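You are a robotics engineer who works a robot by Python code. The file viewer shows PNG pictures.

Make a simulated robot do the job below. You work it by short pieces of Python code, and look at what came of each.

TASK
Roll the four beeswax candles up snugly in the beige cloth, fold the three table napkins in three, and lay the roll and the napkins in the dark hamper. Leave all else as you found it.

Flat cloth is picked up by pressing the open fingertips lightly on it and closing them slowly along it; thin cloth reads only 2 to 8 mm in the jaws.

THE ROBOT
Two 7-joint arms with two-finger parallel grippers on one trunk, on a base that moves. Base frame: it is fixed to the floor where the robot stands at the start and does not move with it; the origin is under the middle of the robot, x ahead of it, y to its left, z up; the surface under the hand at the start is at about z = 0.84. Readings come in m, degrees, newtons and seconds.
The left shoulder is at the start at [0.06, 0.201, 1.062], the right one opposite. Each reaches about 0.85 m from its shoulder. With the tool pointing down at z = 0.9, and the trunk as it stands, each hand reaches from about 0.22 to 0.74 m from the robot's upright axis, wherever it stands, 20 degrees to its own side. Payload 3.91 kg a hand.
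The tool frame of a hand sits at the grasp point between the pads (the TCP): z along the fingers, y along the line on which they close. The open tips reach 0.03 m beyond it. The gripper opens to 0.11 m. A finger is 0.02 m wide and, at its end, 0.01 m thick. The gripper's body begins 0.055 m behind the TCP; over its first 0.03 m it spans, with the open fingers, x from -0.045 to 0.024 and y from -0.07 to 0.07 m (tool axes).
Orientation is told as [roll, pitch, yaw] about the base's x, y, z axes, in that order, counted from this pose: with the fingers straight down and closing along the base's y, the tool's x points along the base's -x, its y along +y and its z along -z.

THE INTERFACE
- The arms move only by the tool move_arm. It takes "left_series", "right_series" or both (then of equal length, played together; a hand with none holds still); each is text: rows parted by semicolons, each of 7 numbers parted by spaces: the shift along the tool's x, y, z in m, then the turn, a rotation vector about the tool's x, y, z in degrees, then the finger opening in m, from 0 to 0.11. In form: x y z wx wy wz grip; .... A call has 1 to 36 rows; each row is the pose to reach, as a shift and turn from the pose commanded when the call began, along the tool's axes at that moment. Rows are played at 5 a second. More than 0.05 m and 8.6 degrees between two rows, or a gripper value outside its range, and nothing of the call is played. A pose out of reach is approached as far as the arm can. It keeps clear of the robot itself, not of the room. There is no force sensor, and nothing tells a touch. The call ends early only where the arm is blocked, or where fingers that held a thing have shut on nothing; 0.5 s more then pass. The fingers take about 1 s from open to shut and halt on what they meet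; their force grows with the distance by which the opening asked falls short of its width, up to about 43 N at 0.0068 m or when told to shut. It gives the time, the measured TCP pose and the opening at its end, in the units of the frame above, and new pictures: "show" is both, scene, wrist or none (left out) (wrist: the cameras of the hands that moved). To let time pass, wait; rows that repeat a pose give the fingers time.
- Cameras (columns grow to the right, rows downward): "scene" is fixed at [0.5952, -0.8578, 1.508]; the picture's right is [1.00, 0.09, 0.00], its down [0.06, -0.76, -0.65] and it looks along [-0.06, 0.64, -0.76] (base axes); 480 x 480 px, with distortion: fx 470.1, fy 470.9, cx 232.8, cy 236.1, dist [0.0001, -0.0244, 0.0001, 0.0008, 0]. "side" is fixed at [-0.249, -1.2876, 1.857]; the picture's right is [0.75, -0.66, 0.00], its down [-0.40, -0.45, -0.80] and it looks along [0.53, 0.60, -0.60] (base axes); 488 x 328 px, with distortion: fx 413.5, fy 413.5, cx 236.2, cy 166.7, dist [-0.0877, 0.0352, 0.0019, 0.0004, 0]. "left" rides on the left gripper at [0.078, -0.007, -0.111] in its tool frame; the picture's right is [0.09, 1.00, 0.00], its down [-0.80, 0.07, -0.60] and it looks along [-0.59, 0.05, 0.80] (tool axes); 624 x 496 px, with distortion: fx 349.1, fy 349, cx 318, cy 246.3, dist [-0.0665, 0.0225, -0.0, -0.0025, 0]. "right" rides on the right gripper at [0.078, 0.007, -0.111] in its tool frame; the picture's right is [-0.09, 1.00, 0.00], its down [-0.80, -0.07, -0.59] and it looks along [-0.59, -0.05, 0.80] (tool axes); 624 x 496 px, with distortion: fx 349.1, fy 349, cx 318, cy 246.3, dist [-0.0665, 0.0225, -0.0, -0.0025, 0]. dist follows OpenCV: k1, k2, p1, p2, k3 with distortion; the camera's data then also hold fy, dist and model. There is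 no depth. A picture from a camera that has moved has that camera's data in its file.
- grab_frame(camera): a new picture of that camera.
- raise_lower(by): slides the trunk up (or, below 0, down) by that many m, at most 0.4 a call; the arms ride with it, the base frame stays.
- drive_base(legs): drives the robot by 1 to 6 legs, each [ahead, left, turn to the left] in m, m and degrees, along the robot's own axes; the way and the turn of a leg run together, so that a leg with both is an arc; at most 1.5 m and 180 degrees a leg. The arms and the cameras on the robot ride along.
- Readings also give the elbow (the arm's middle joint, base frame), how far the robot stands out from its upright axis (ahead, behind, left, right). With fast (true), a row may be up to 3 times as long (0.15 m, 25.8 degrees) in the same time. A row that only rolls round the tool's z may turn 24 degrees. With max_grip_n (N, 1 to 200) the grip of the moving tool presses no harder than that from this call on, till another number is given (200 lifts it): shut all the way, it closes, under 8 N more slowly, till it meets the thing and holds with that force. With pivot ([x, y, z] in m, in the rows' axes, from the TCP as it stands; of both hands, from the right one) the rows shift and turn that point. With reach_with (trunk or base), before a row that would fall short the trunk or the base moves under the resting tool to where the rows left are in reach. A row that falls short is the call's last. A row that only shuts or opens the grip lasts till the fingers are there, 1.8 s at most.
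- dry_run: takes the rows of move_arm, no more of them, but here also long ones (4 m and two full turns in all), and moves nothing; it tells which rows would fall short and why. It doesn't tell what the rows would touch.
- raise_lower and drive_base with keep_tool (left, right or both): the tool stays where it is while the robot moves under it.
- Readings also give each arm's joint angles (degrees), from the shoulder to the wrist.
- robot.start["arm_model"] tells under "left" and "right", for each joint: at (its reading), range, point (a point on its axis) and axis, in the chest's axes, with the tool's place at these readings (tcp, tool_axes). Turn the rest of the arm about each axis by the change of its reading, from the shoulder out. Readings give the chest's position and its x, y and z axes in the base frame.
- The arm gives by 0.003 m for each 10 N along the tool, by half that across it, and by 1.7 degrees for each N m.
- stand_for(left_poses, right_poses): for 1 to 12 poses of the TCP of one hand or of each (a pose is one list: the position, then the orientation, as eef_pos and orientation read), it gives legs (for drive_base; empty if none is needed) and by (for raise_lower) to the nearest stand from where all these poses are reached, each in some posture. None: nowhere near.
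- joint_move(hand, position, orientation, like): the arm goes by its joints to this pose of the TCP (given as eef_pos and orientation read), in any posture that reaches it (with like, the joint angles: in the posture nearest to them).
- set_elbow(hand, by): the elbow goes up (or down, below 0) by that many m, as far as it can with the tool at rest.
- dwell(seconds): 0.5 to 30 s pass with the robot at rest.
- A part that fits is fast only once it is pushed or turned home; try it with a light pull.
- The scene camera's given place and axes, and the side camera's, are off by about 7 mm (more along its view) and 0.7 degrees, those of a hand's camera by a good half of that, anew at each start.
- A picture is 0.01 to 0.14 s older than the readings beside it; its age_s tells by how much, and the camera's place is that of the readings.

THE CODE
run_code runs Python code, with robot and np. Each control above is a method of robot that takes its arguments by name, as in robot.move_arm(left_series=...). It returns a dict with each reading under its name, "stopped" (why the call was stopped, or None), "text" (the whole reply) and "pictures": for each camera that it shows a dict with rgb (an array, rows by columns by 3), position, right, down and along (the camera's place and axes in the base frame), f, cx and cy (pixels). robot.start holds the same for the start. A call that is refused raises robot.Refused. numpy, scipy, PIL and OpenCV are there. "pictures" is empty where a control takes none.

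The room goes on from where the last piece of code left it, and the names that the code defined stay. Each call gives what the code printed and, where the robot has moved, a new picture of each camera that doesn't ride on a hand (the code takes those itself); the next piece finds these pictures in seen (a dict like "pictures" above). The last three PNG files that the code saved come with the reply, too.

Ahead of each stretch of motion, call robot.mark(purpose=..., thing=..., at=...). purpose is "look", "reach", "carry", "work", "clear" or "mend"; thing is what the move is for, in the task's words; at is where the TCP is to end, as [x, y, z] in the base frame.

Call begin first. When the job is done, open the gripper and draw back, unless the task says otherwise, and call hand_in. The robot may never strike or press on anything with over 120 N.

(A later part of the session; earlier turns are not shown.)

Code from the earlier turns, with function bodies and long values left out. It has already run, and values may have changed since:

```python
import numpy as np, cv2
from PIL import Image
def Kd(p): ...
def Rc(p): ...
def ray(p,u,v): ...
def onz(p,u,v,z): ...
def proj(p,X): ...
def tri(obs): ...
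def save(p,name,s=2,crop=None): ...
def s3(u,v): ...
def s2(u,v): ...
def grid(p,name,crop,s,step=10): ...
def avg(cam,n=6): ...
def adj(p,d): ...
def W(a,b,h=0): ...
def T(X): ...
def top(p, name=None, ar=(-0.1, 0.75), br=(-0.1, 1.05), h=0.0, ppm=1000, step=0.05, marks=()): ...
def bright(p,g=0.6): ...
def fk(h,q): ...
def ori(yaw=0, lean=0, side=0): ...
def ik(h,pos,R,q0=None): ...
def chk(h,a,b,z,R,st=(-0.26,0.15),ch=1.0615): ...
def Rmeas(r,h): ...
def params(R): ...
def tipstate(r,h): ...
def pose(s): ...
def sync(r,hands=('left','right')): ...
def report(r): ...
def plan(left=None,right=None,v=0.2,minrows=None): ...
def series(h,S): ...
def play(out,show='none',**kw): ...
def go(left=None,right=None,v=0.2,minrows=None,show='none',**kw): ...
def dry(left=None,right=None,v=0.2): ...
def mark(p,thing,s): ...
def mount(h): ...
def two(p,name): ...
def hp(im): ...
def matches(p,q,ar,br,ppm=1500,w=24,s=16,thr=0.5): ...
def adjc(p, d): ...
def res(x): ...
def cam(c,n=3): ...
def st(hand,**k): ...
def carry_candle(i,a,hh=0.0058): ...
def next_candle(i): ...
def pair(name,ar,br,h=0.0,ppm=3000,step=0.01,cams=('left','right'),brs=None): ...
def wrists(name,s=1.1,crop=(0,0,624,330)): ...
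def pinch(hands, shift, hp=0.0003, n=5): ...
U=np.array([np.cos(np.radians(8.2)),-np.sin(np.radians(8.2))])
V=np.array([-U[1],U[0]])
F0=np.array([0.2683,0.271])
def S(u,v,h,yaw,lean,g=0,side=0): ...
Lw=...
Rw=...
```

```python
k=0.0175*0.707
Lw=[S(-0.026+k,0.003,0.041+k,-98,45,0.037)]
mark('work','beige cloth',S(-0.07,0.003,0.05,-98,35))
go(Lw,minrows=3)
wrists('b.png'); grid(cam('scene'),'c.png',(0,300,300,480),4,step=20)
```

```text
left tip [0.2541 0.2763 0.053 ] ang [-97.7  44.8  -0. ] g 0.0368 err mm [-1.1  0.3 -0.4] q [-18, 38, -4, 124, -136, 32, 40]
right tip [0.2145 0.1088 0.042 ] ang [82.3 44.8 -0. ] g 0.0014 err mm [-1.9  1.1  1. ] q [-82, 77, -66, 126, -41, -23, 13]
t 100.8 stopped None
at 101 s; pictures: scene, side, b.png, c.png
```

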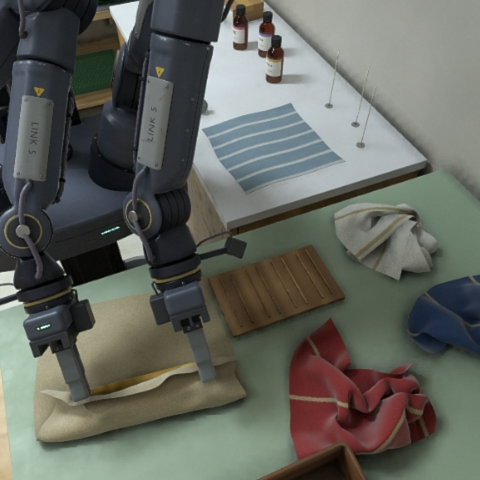

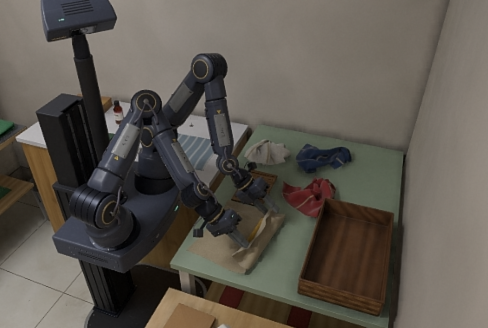

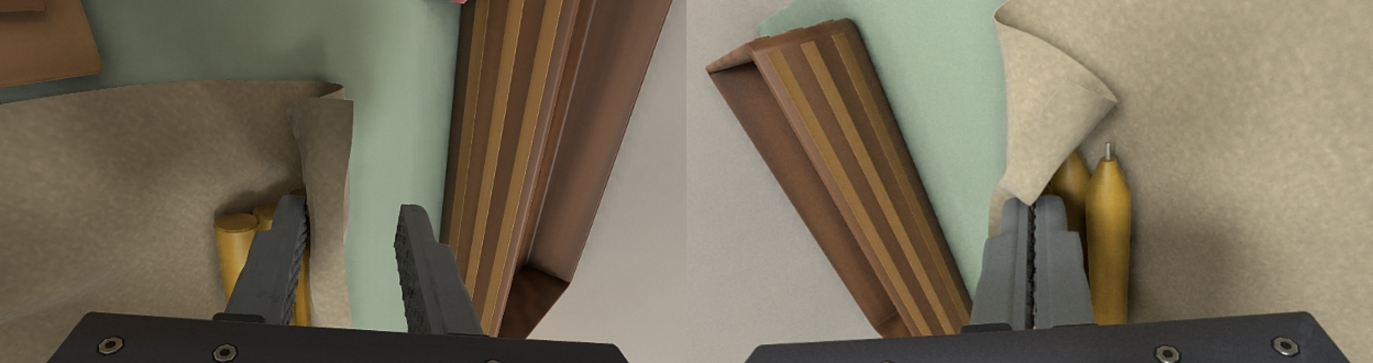

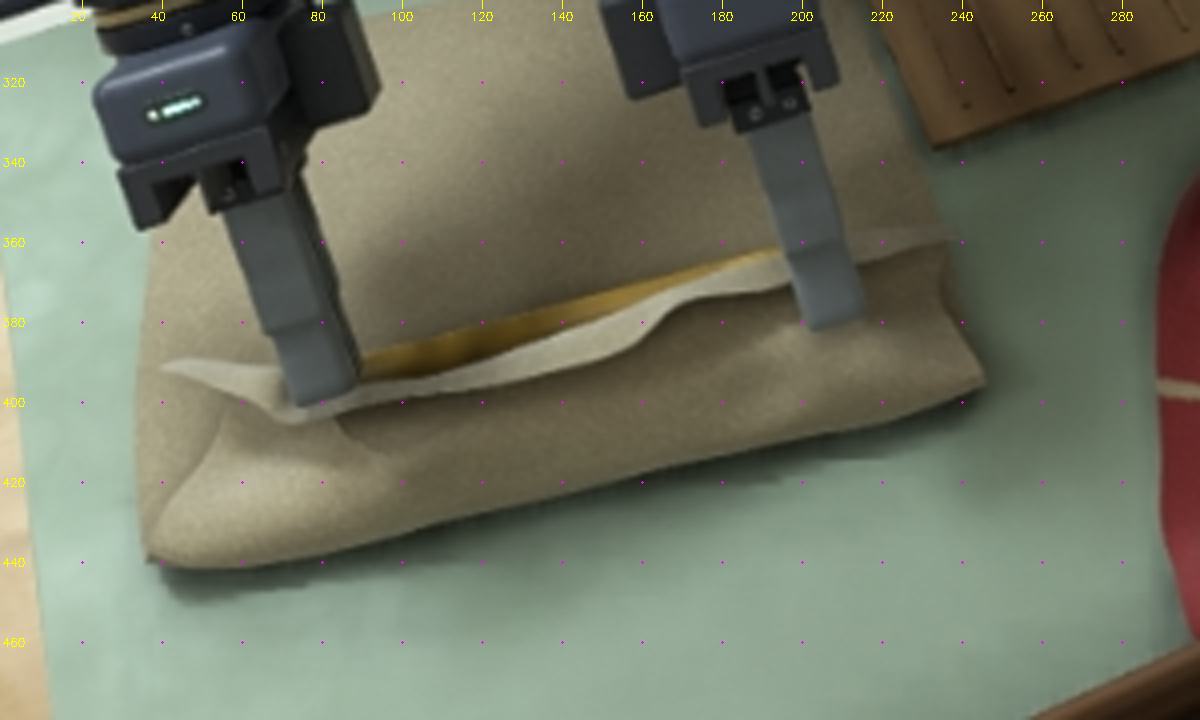

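```python
Lw=[S(-0.0135,-0.008,0.056,-98,20,0.037),S(-0.0145,-0.02,0.0435,-98,0,0.037),S(-0.045,-0.02,0.0415,-98,0,0.037),S(-0.068,-0.02,0.028,-98,0,0.037)]
mark('work','beige cloth',Lw[-1])
go(Lw,v=[0.08,0.08,0.05,0.05])
wrists('b.png'); grid(cam('scene'),'c.png',(0,300,300,480),4,step=20)
```

```text
left tip [0.197  0.2611 0.0284] ang [-97.9   0.1  -0.1] g 0.0368 err mm [-1.2  0.2  0.4] q [-9, 42, 9, 100, -34, 49, -58]
right tip [0.2145 0.1088 0.0421] ang [82.3 44.8 -0. ] g 0.0014 err mm [-1.9  1.1  1.1] q [-82, 77, -66, 126, -41, -23, 13]
t 103.9 stopped None
at 104 s; pictures: scene, side, b.png, c.png
```

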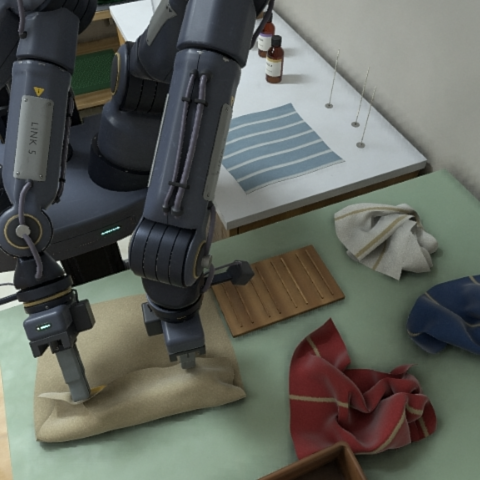

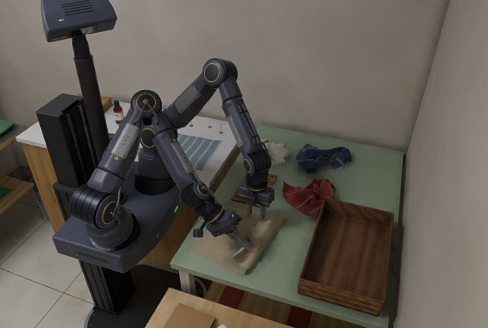

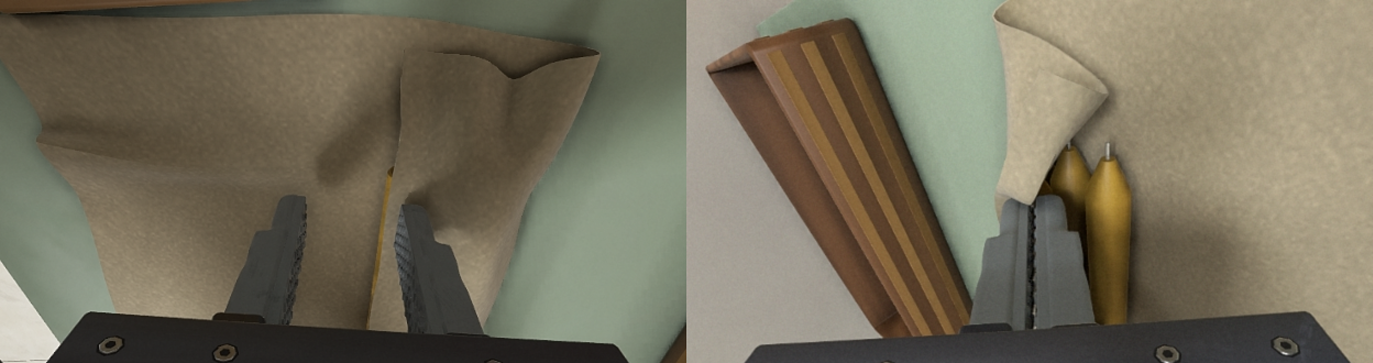

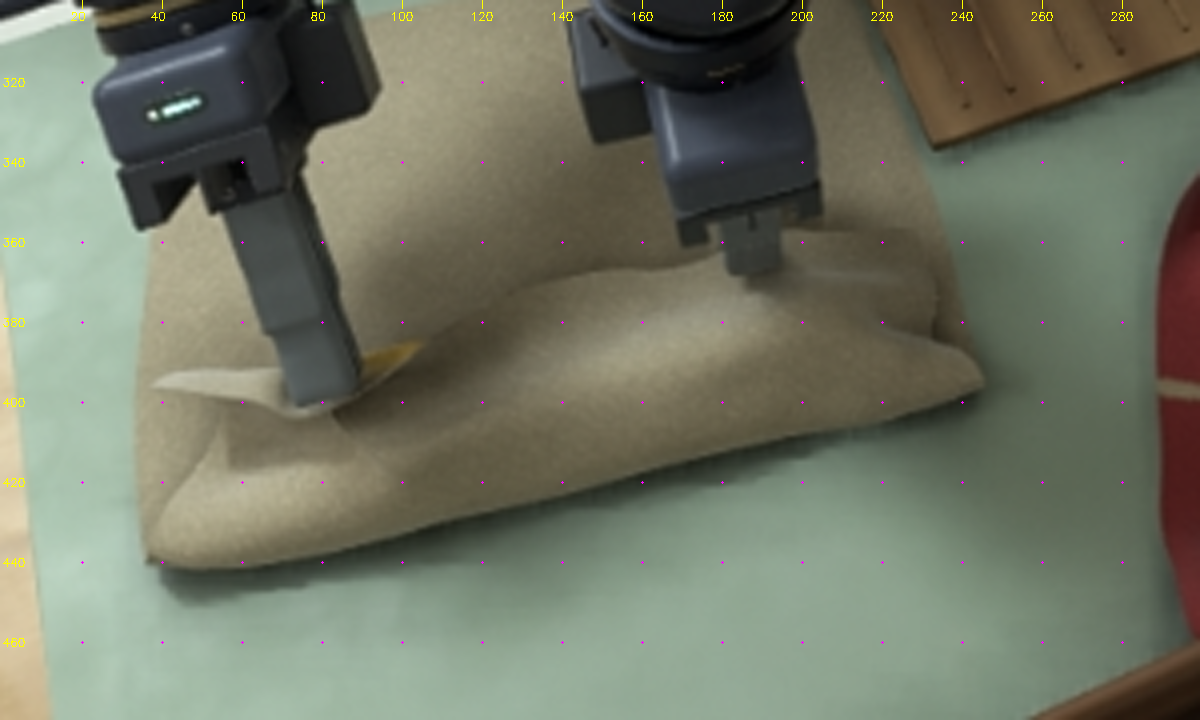

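```python
Rw=[S(-0.028+k,-0.169,0.041+k,82,45,0.037),S(-0.0135,-0.165,0.056,82,20,0.037),S(-0.0135,-0.16,0.0425,82,0,0.037),S(-0.044,-0.16,0.0405,82,0,0.037),S(-0.067,-0.16,0.027,82,0,0.037)]
dry(None,Rw)
mark('work','beige cloth',Rw[-1])
go(None,Rw,v=[0.08,0.08,0.08,0.05,0.05],minrows=[3,1,1,1,1])
wrists('b.png'); grid(cam('scene'),'c.png',(0,260,300,480),4,step=20)
pair('a.png',(0.0,0.32),None,brs=[(0.16,0.37),(0.0,0.21)],step=0.02,ppm=3000)
```

```text
11 rows: every row is in reach
left tip [0.1974 0.2607 0.0286] ang [-97.9   0.1  -0.1] g 0.0368 err mm [-0.7 -0.2  0.6] q [-9, 42, 9, 100, -34, 49, -58]
right tip [0.1774 0.1223 0.0281] ang [82.1 -0.  -0. ] g 0.0361 err mm [-1.8  0.1  1.1] q [-20, 45, 5, 101, -30, 47, -33]
t 107.8 stopped None
at 108 s; pictures: scene, side, b.png, c.png, a.png
```

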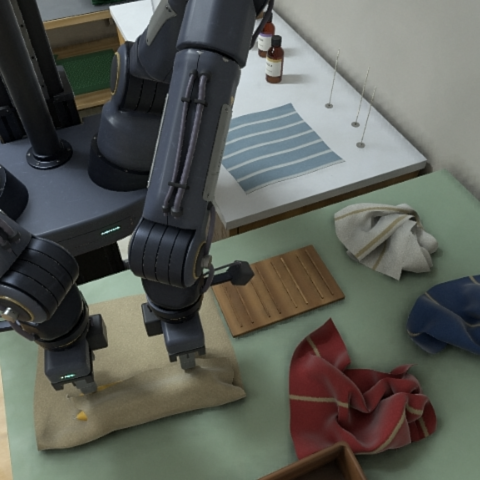

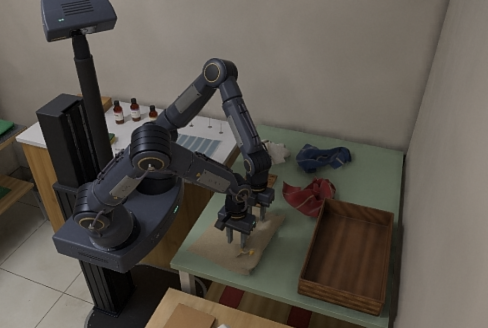

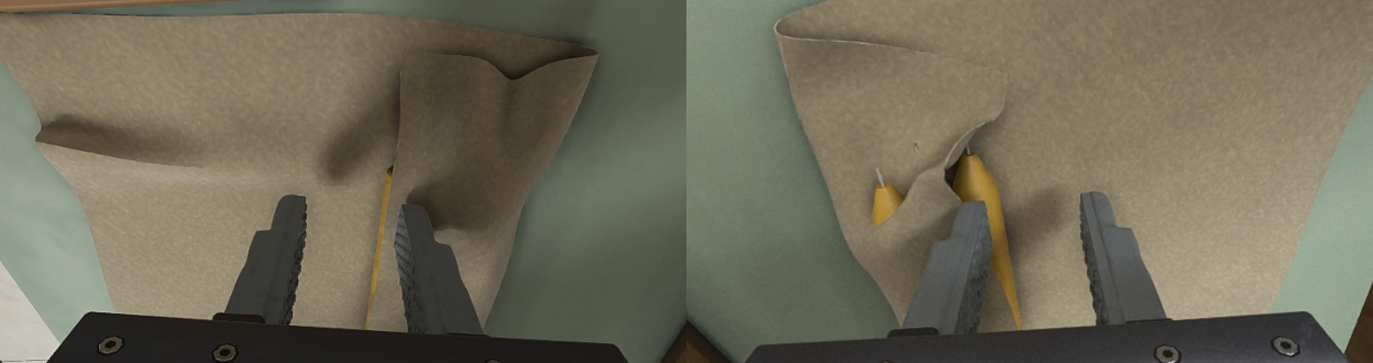

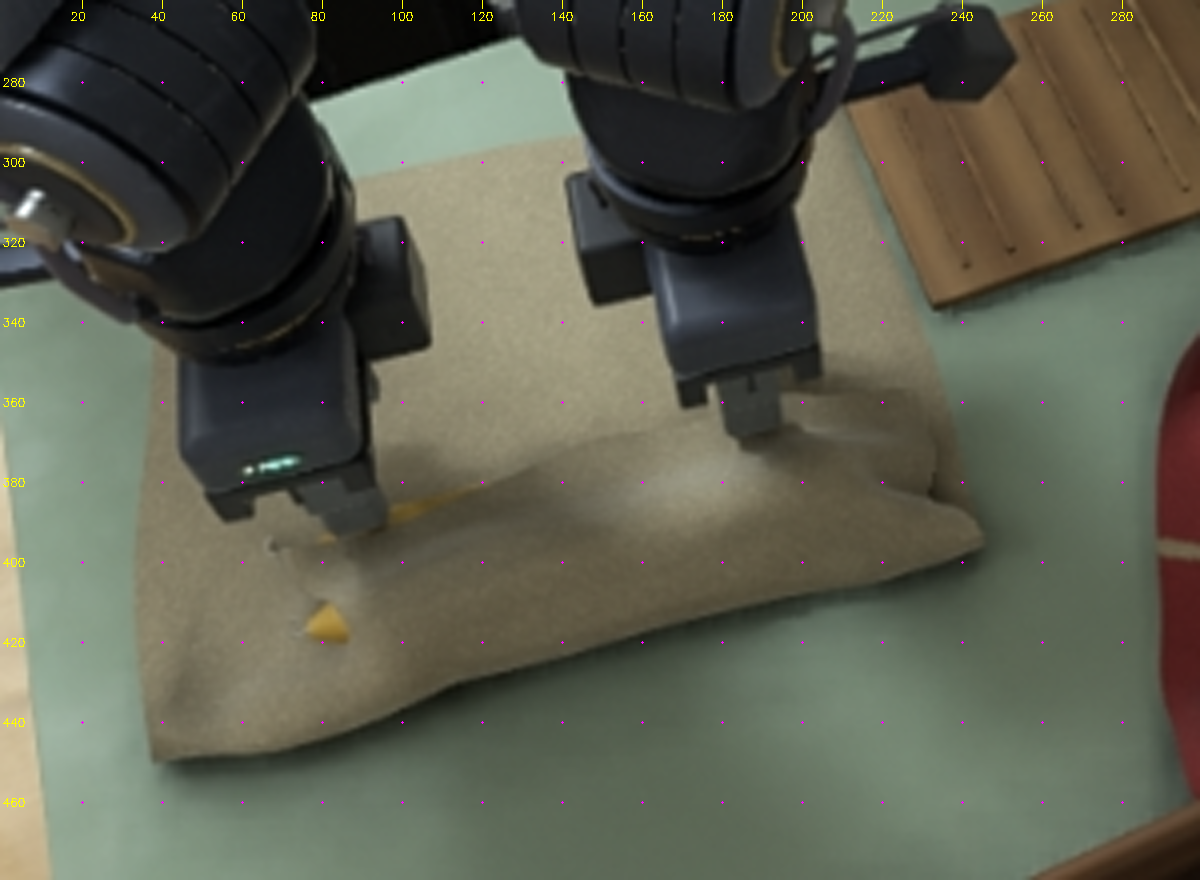

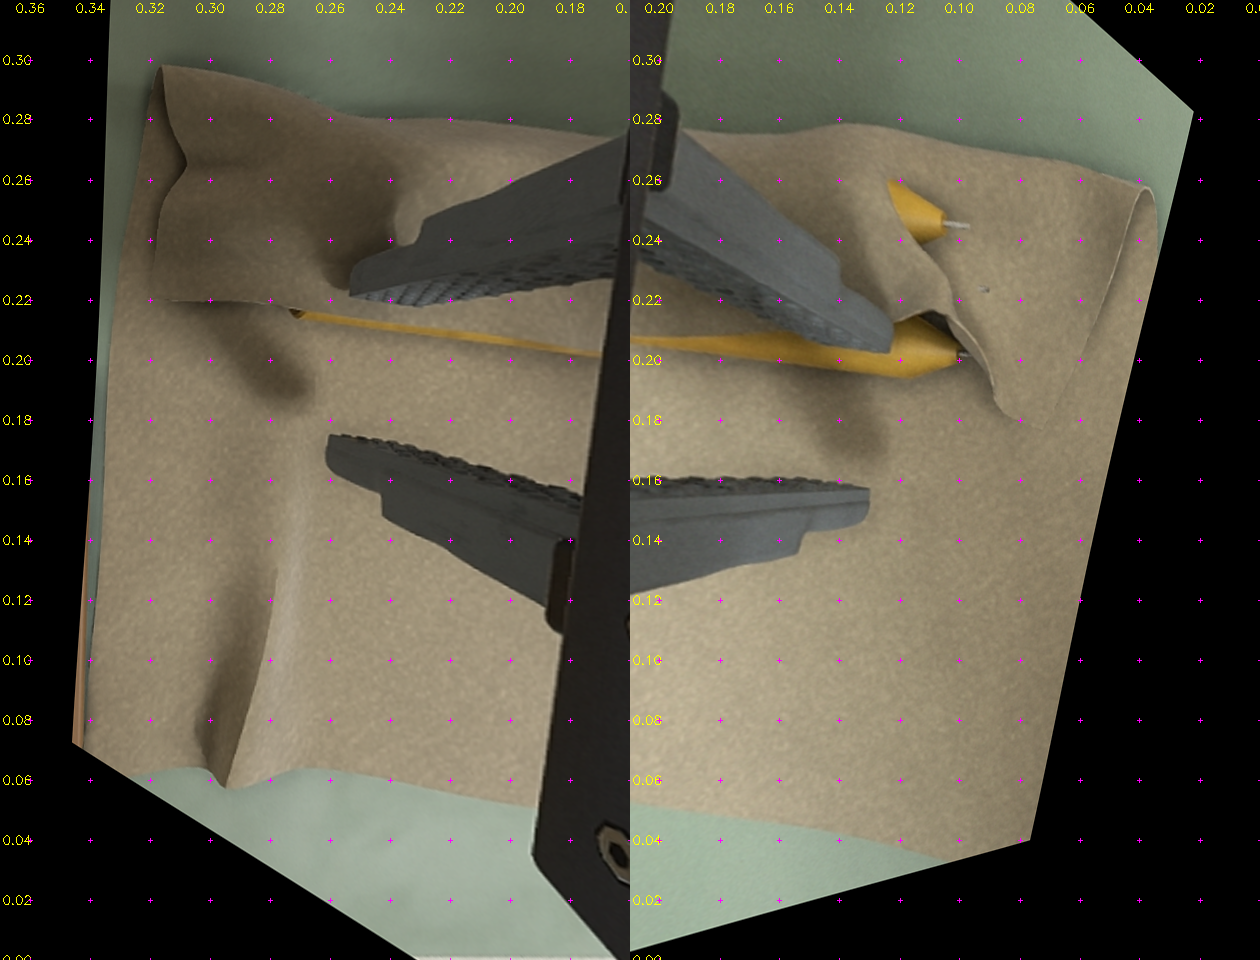

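```python
Lw=[S(-0.10,-0.022,0.042,-98,0,0.04),S(-0.17,-0.03,0.035,-98,0,0.043),S(-0.183,-0.03,0.016,-98,0,0.043)]
Rw=[S(-0.10,-0.162,0.042,82,0,0.04),S(-0.173,-0.168,0.035,82,0,0.043),S(-0.187,-0.168,0.016,82,0,0.043)]
dry(Lw,Rw)
mark('reach','beige cloth',Lw[-1])
go(Lw,Rw,v=0.12)
pair('a.png',(-0.02,0.2),None,brs=[(0.18,0.37),(0.02,0.21)],step=0.01,ppm=3400)
top(cam('scene'),'b.png',ar=(0.1,0.34),br=(0.0,0.36),h=0.015,ppm=3000,step=0.02);
```

```text
4 rows: every row is in reach
left tip [0.0819 0.2672 0.0162] ang [-97.9  -0.   -0.1] g 0.0419 err mm [-1.  -0.2  0.2] q [-13, 33, 6, 124, -40, 36, -46]
right tip [0.0572 0.1314 0.0171] ang [82.  -0.1 -0.1] g 0.0412 err mm [-2.1 -0.   1.1] q [-31, 39, 3, 122, -34, 35, -16]
t 109.3 stopped None
at 109 s; pictures: scene, side, a.png, b.png
```

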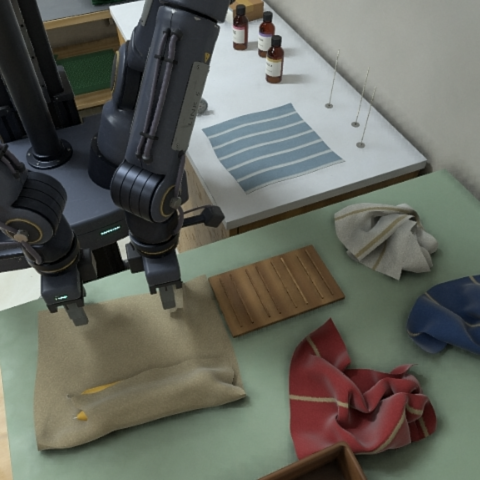

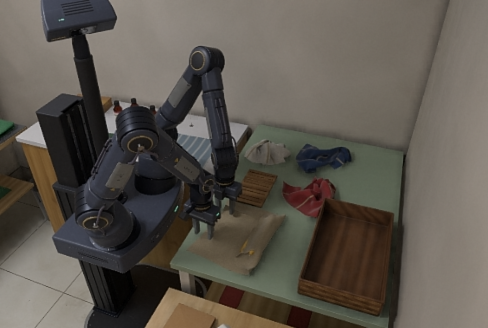

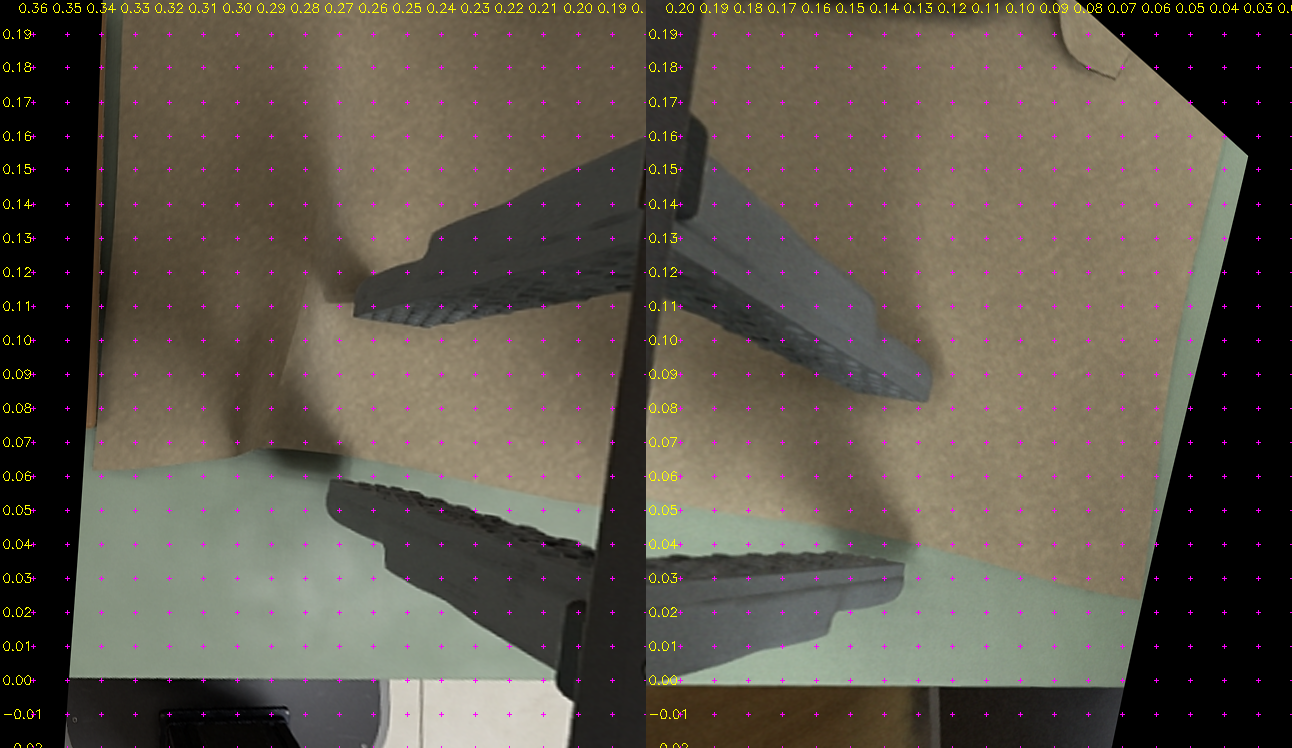

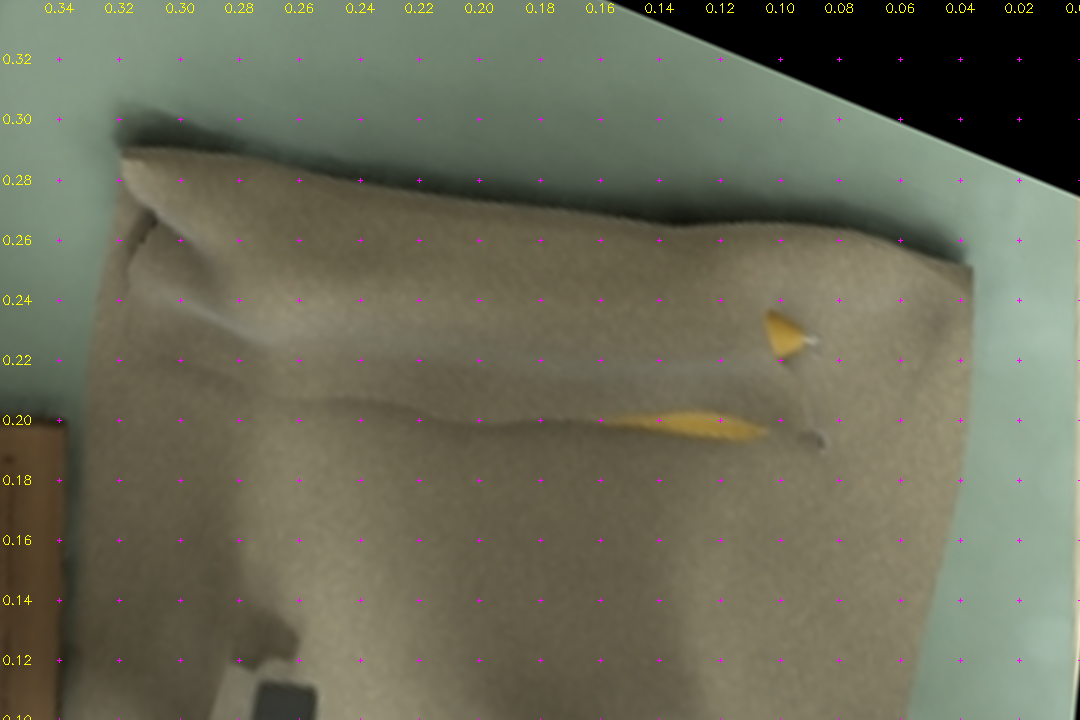

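```python
mark('reach','beige cloth',S(-0.181,-0.036,0,-98,0))
go([S(-0.1805,-0.036,-0.001,-98,0,0.043)],[S(-0.184,-0.168,-0.0015,82,0,0.043)],v=0.04)
mark('work','beige cloth',S(-0.16,-0.036,0,-98,0))
pinch(['left','right'],0.0205*U,hp=None,n=8)
wrists('b.png')
```

```text
left tip [0.0839 0.2615 0.0019] ang [-97.8   0.3  -0. ] g 0.0419 err mm [-0.6  0.4  2.9] q [-15, 36, 4, 124, -42, 33, -43]
right tip [0.0601 0.1311 0.0019] ang [82. -0. -0.] g 0.0412 err mm [-2.1  0.1  3.4] q [-31, 42, 2, 122, -35, 33, -15]
t 110.3 stopped None
left tip [0.1042 0.2577 0.002 ] ang [-97.9   0.3  -0. ] g 0.0051 err mm [-0.6 -0.5  3. ] q [-14, 38, 5, 120, -41, 36, -45]
right tip [0.0809 0.1286 0.0018] ang [82.   0.2  0.2] g 0.0044 err mm [-1.6  0.5  3.3] q [-29, 42, 2, 119, -35, 34, -18]
t 112.3 stopped None
at 112 s; pictures: scene, side, b.png
```

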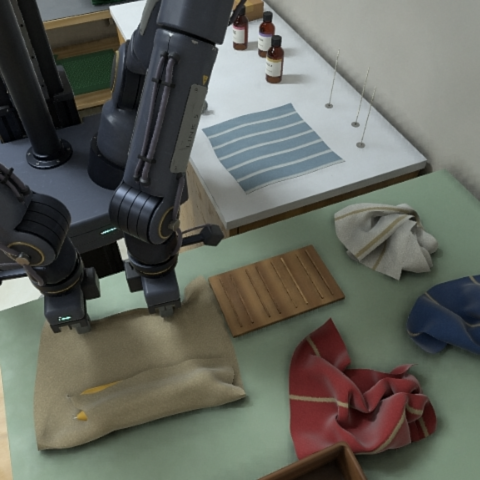

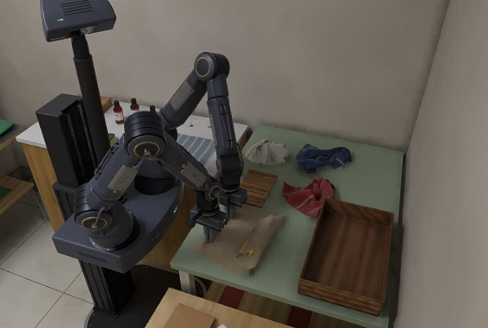

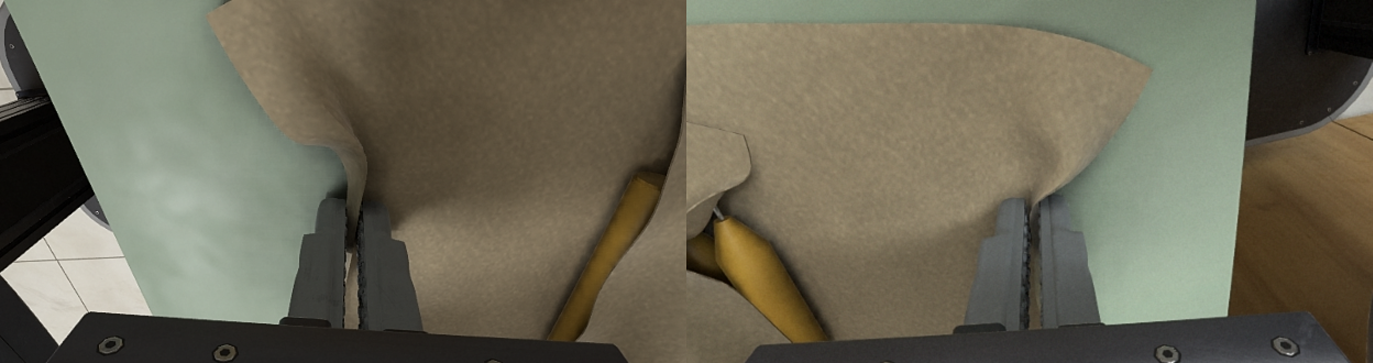

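```python
path=[(-0.155,0.026,0),(-0.143,0.056,0),(-0.104,0.095,0),(-0.054,0.109,-4),(-0.0064,0.096,-12),(0.026,0.064,-22),(0.0315,0.0405,-27),(0.0255,0.02,-30)]
ex=[(-1,0),(-.87,.5),(-.5,.87),(0,1),(.5,.87),(.87,.5),(1,0),(.87,-.5)]
Lw=[S(u,-0.036,h,-98,l) for u,h,l in path]
Rw=[S(u+0.004*e[0],-0.168,h+0.003*e[1]-0.0007,82,l) for (u,h,l),e in zip(path,ex)]
dry(Lw,Rw)
mark('work','beige cloth',Lw[-1])
go(Lw,Rw,v=[0.1,0.12,0.13,0.13,0.13,0.11,0.08,0.06])
wrists('b.png')
grid(bright(cam('side'),0.7),'a.png',(200,170,320,290),8); grid(cam('scene'),'c.png',(0,300,300,480),4,step=20)
```

```text
10 rows: every row is in reach
left tip [0.2886 0.2313 0.02  ] ang [-98. -30.  -0.] g 0.0021 err mm [ 0.2 -0.4  0. ] q [-9, 79, 12, 32, -22, 104, -78]
right tip [0.2707 0.1009 0.019 ] ang [ 81.9 -30.1   0.1] g 0.0018 err mm [-2.3  0.3  1.2] q [-9, 74, 8, 43, -17, 98, -58]
t 116.0 stopped None
at 116 s; pictures: scene, side, b.png, a.png, c.png
```

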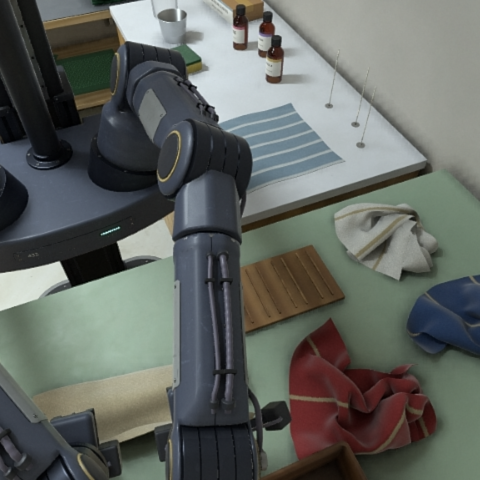

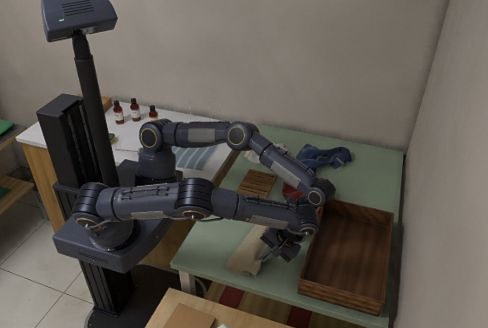

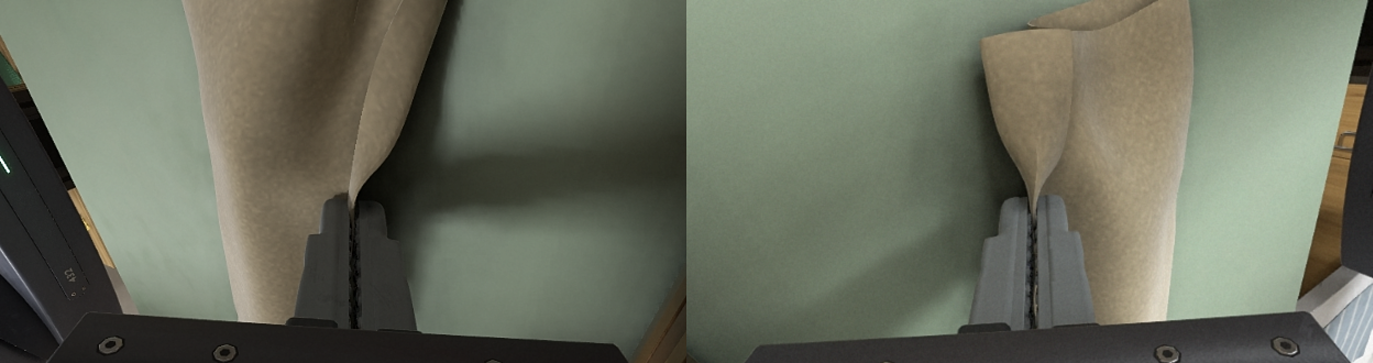

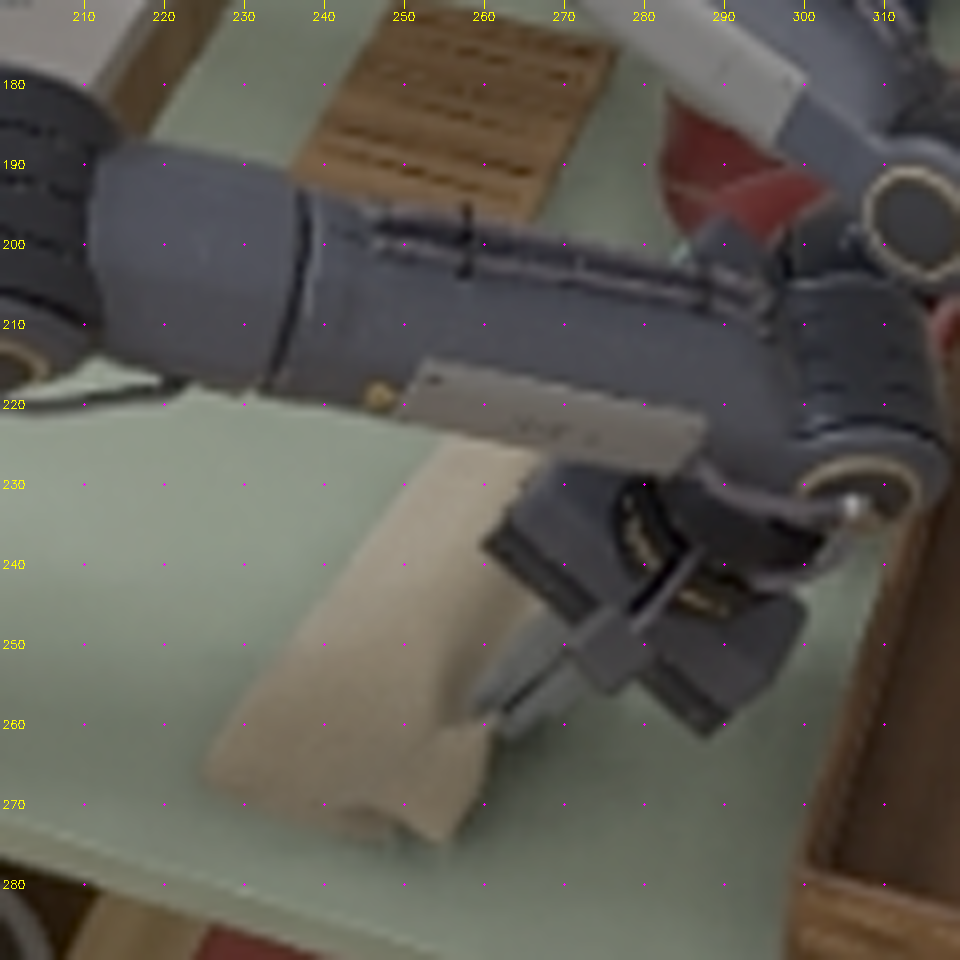

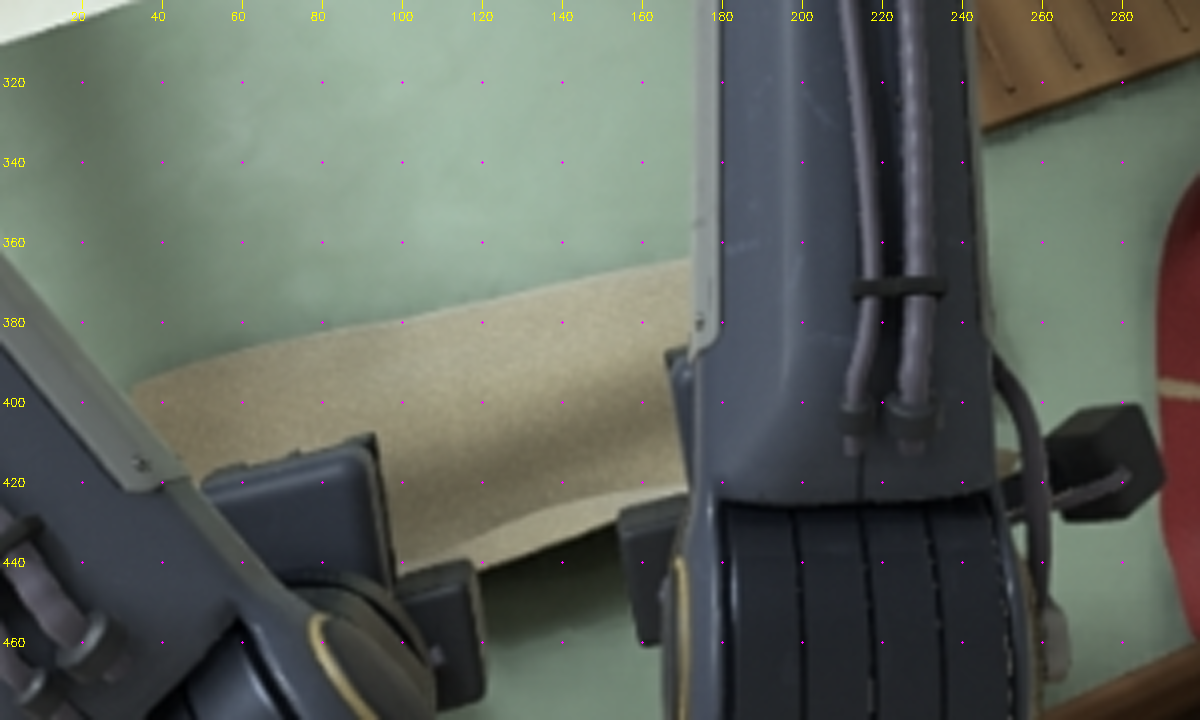

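```python
Sx=cam('scene')
def Pw(u,v,h): return W(*(F0+u*U+v*V),h)
def overlay(p,name,crop,s,centres=((0,0.011),(-0.0217,0.011),(-0.0417,0.011),(-0.011,0.028)),vs=(0,-0.08,-0.165)):
    a=cv2.resize(p['rgb'][crop[1]:crop[3],crop[0]:crop[2]],None,fx=s,fy=s,interpolation=cv2.INTER_CUBIC).copy()
    for v in vs:
        for cu,ch in centres:
            uv=proj(p,[Pw(cu+0.01*np.cos(t),v,ch+0.01*np.sin(t)) for t in np.linspace(0,6.283,30)])
            cv2.polylines(a,[((uv-crop[:2]+.5)*s).astype(np.int32)],True,(255,0,255),1)
    Image.fromarray(a).save(name)
overlay(Sx,'a.png',(0,330,280,480),4)
overlay(cam('left'),'b.png',(100,0,500,300),2.5); overlay(cam('right'),'c.png',(150,0,550,300),2.5)
```

```text
at 116 s; pictures: a.png, b.png, c.png
```

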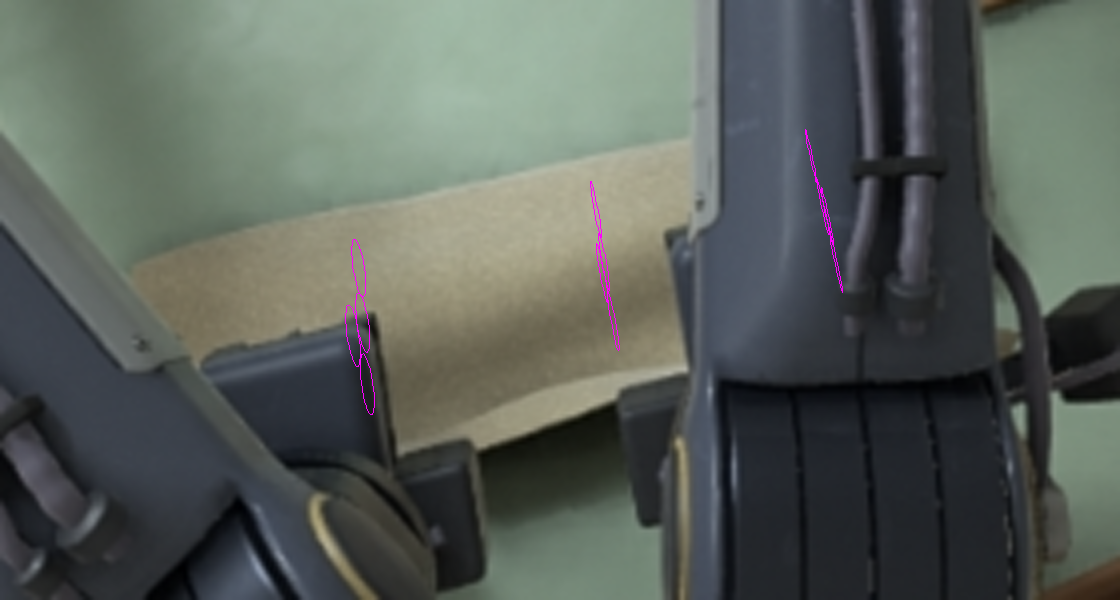

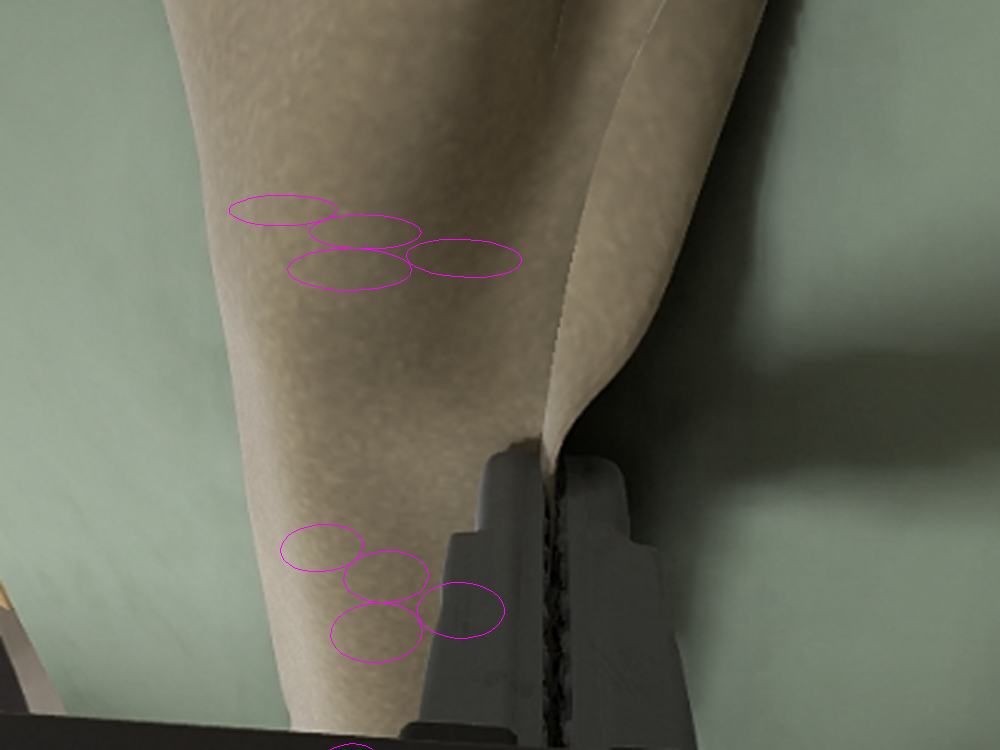

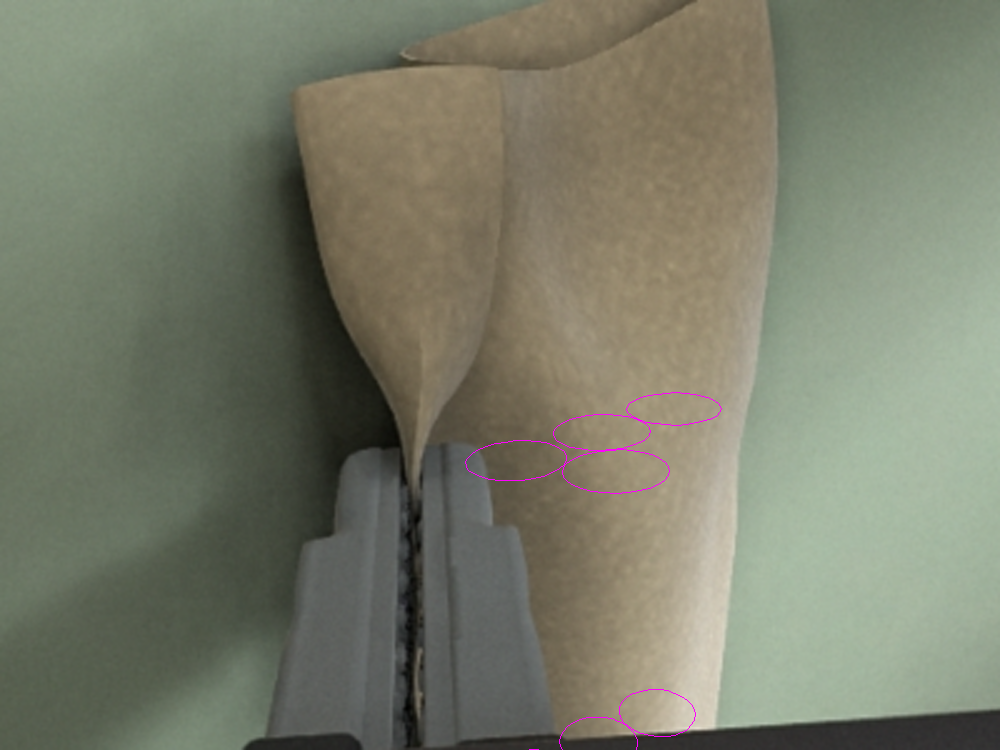

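```python
mark('work','beige cloth',S(0.032,-0.036,0.011,-98,-30))
go([S(0.032,-0.036,0.011,-98,-30)],[S(0.038,-0.168,0.010,82,-30)],v=0.02)
overlay(cam('scene'),'a.png',(0,330,280,480),4)
overlay(cam('left'),'b.png',(100,0,500,300),2.5); overlay(cam('right'),'c.png',(150,0,550,300),2.5)
```

```text
left tip [0.2948 0.2311 0.0107] ang [-98.  -30.    0.1] g 0.0021 err mm [-0.   0.2 -0.3] q [-9, 82, 11, 28, -22, 106, -79]
right tip [0.2801 0.0994 0.0114] ang [ 81.9 -30.    0. ] g 0.0018 err mm [-1.8  0.1  1.4] q [-9, 76, 8, 39, -17, 99, -59]
t 117.9 stopped None
at 118 s; pictures: scene, side, a.png, b.png, c.png
```

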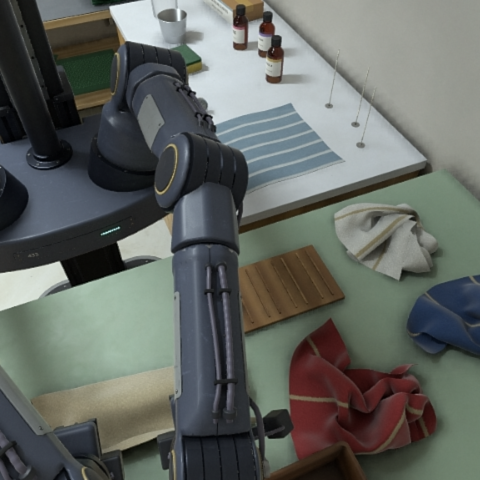

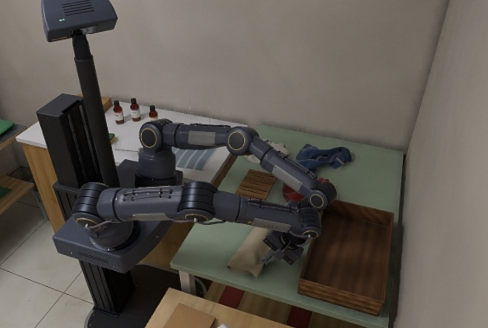

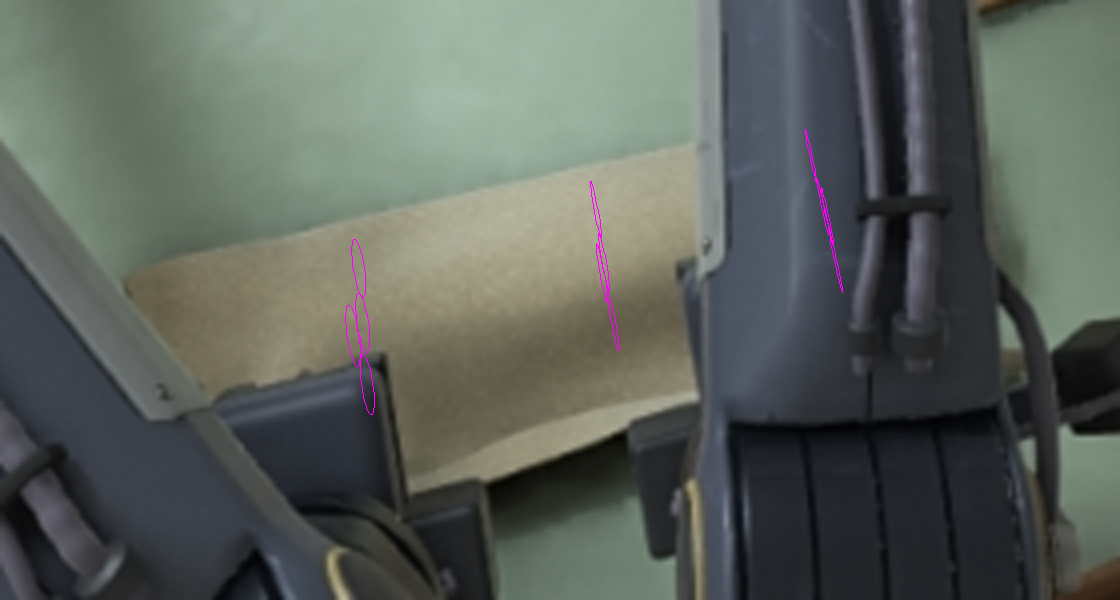

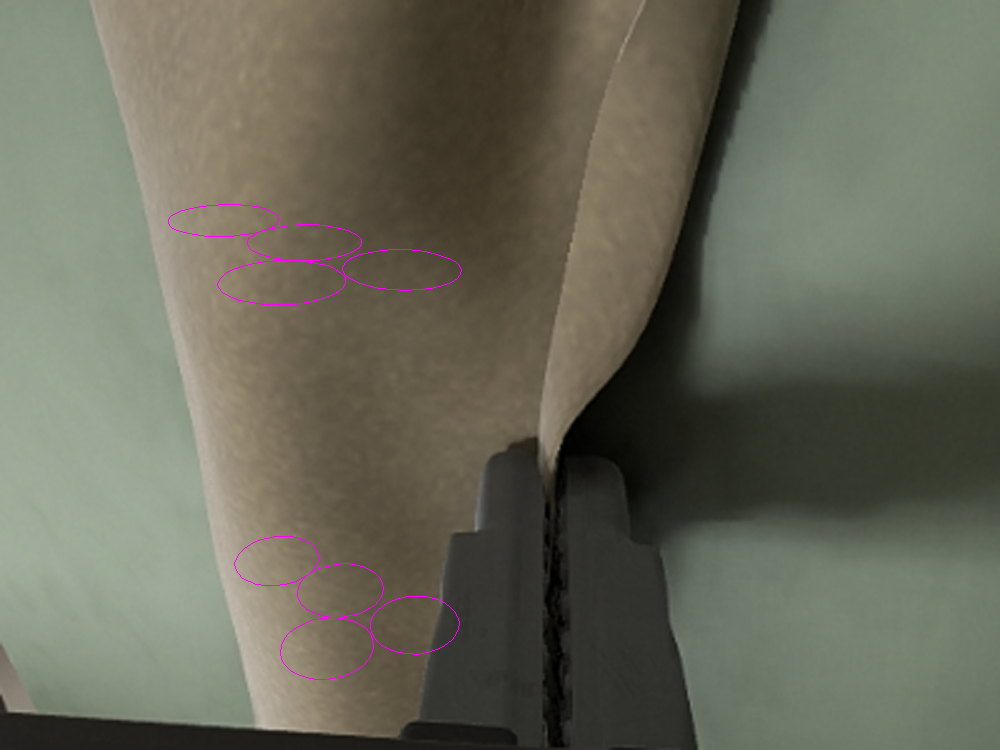

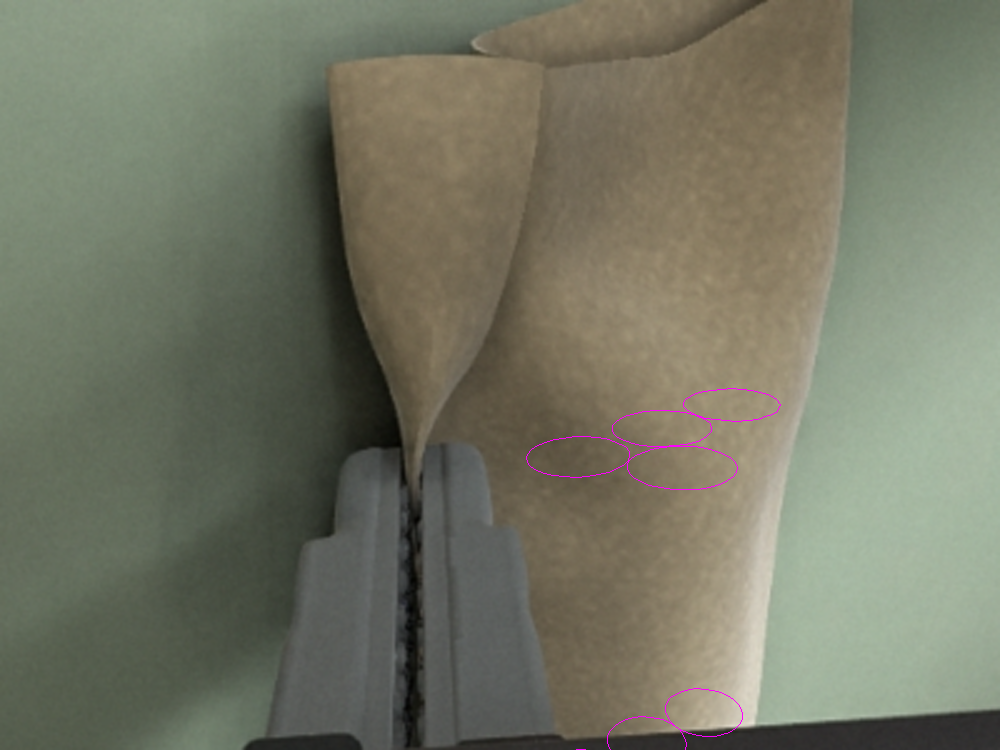

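```python
def seq(u0,v,yaw,dh):
    return [S(u0,v,0.008+dh,yaw,-12,0),S(u0+0.011,v,0.0055+dh,yaw,0,0.026),S(u0+0.05,v,0.005+dh,yaw,0,0.026),S(u0+0.056,v,0.03,yaw,0,0.03)]
Lw=seq(0.032,-0.036,-98,0); Rw=seq(0.038,-0.168,82,-0.001)
mark('work','beige cloth',Lw[-1])
go(Lw,Rw,v=[0.08,0.05,0.05,0.08],minrows=[2,3,3,2])
wrists('b.png')
grid(bright(cam('side'),0.7),'a.png',(200,170,320,290),8); grid(cam('scene'),'c.png',(0,300,300,480),4,step=20)
```

```text
left tip [0.3493 0.2231 0.0305] ang [-98.1  -0.1  -0.1] g 0.0306 err mm [-1.   0.3  0.5] q [-11, 64, 9, 56, -30, 68, -71]
right tip [0.3361 0.0913 0.0313] ang [82.  -0.2 -0.1] g 0.0301 err mm [-1.2  0.   1.3] q [-12, 60, 5, 63, -26, 65, -53]
t 120.9 stopped None
at 121 s; pictures: scene, side, b.png, a.png, c.png
```

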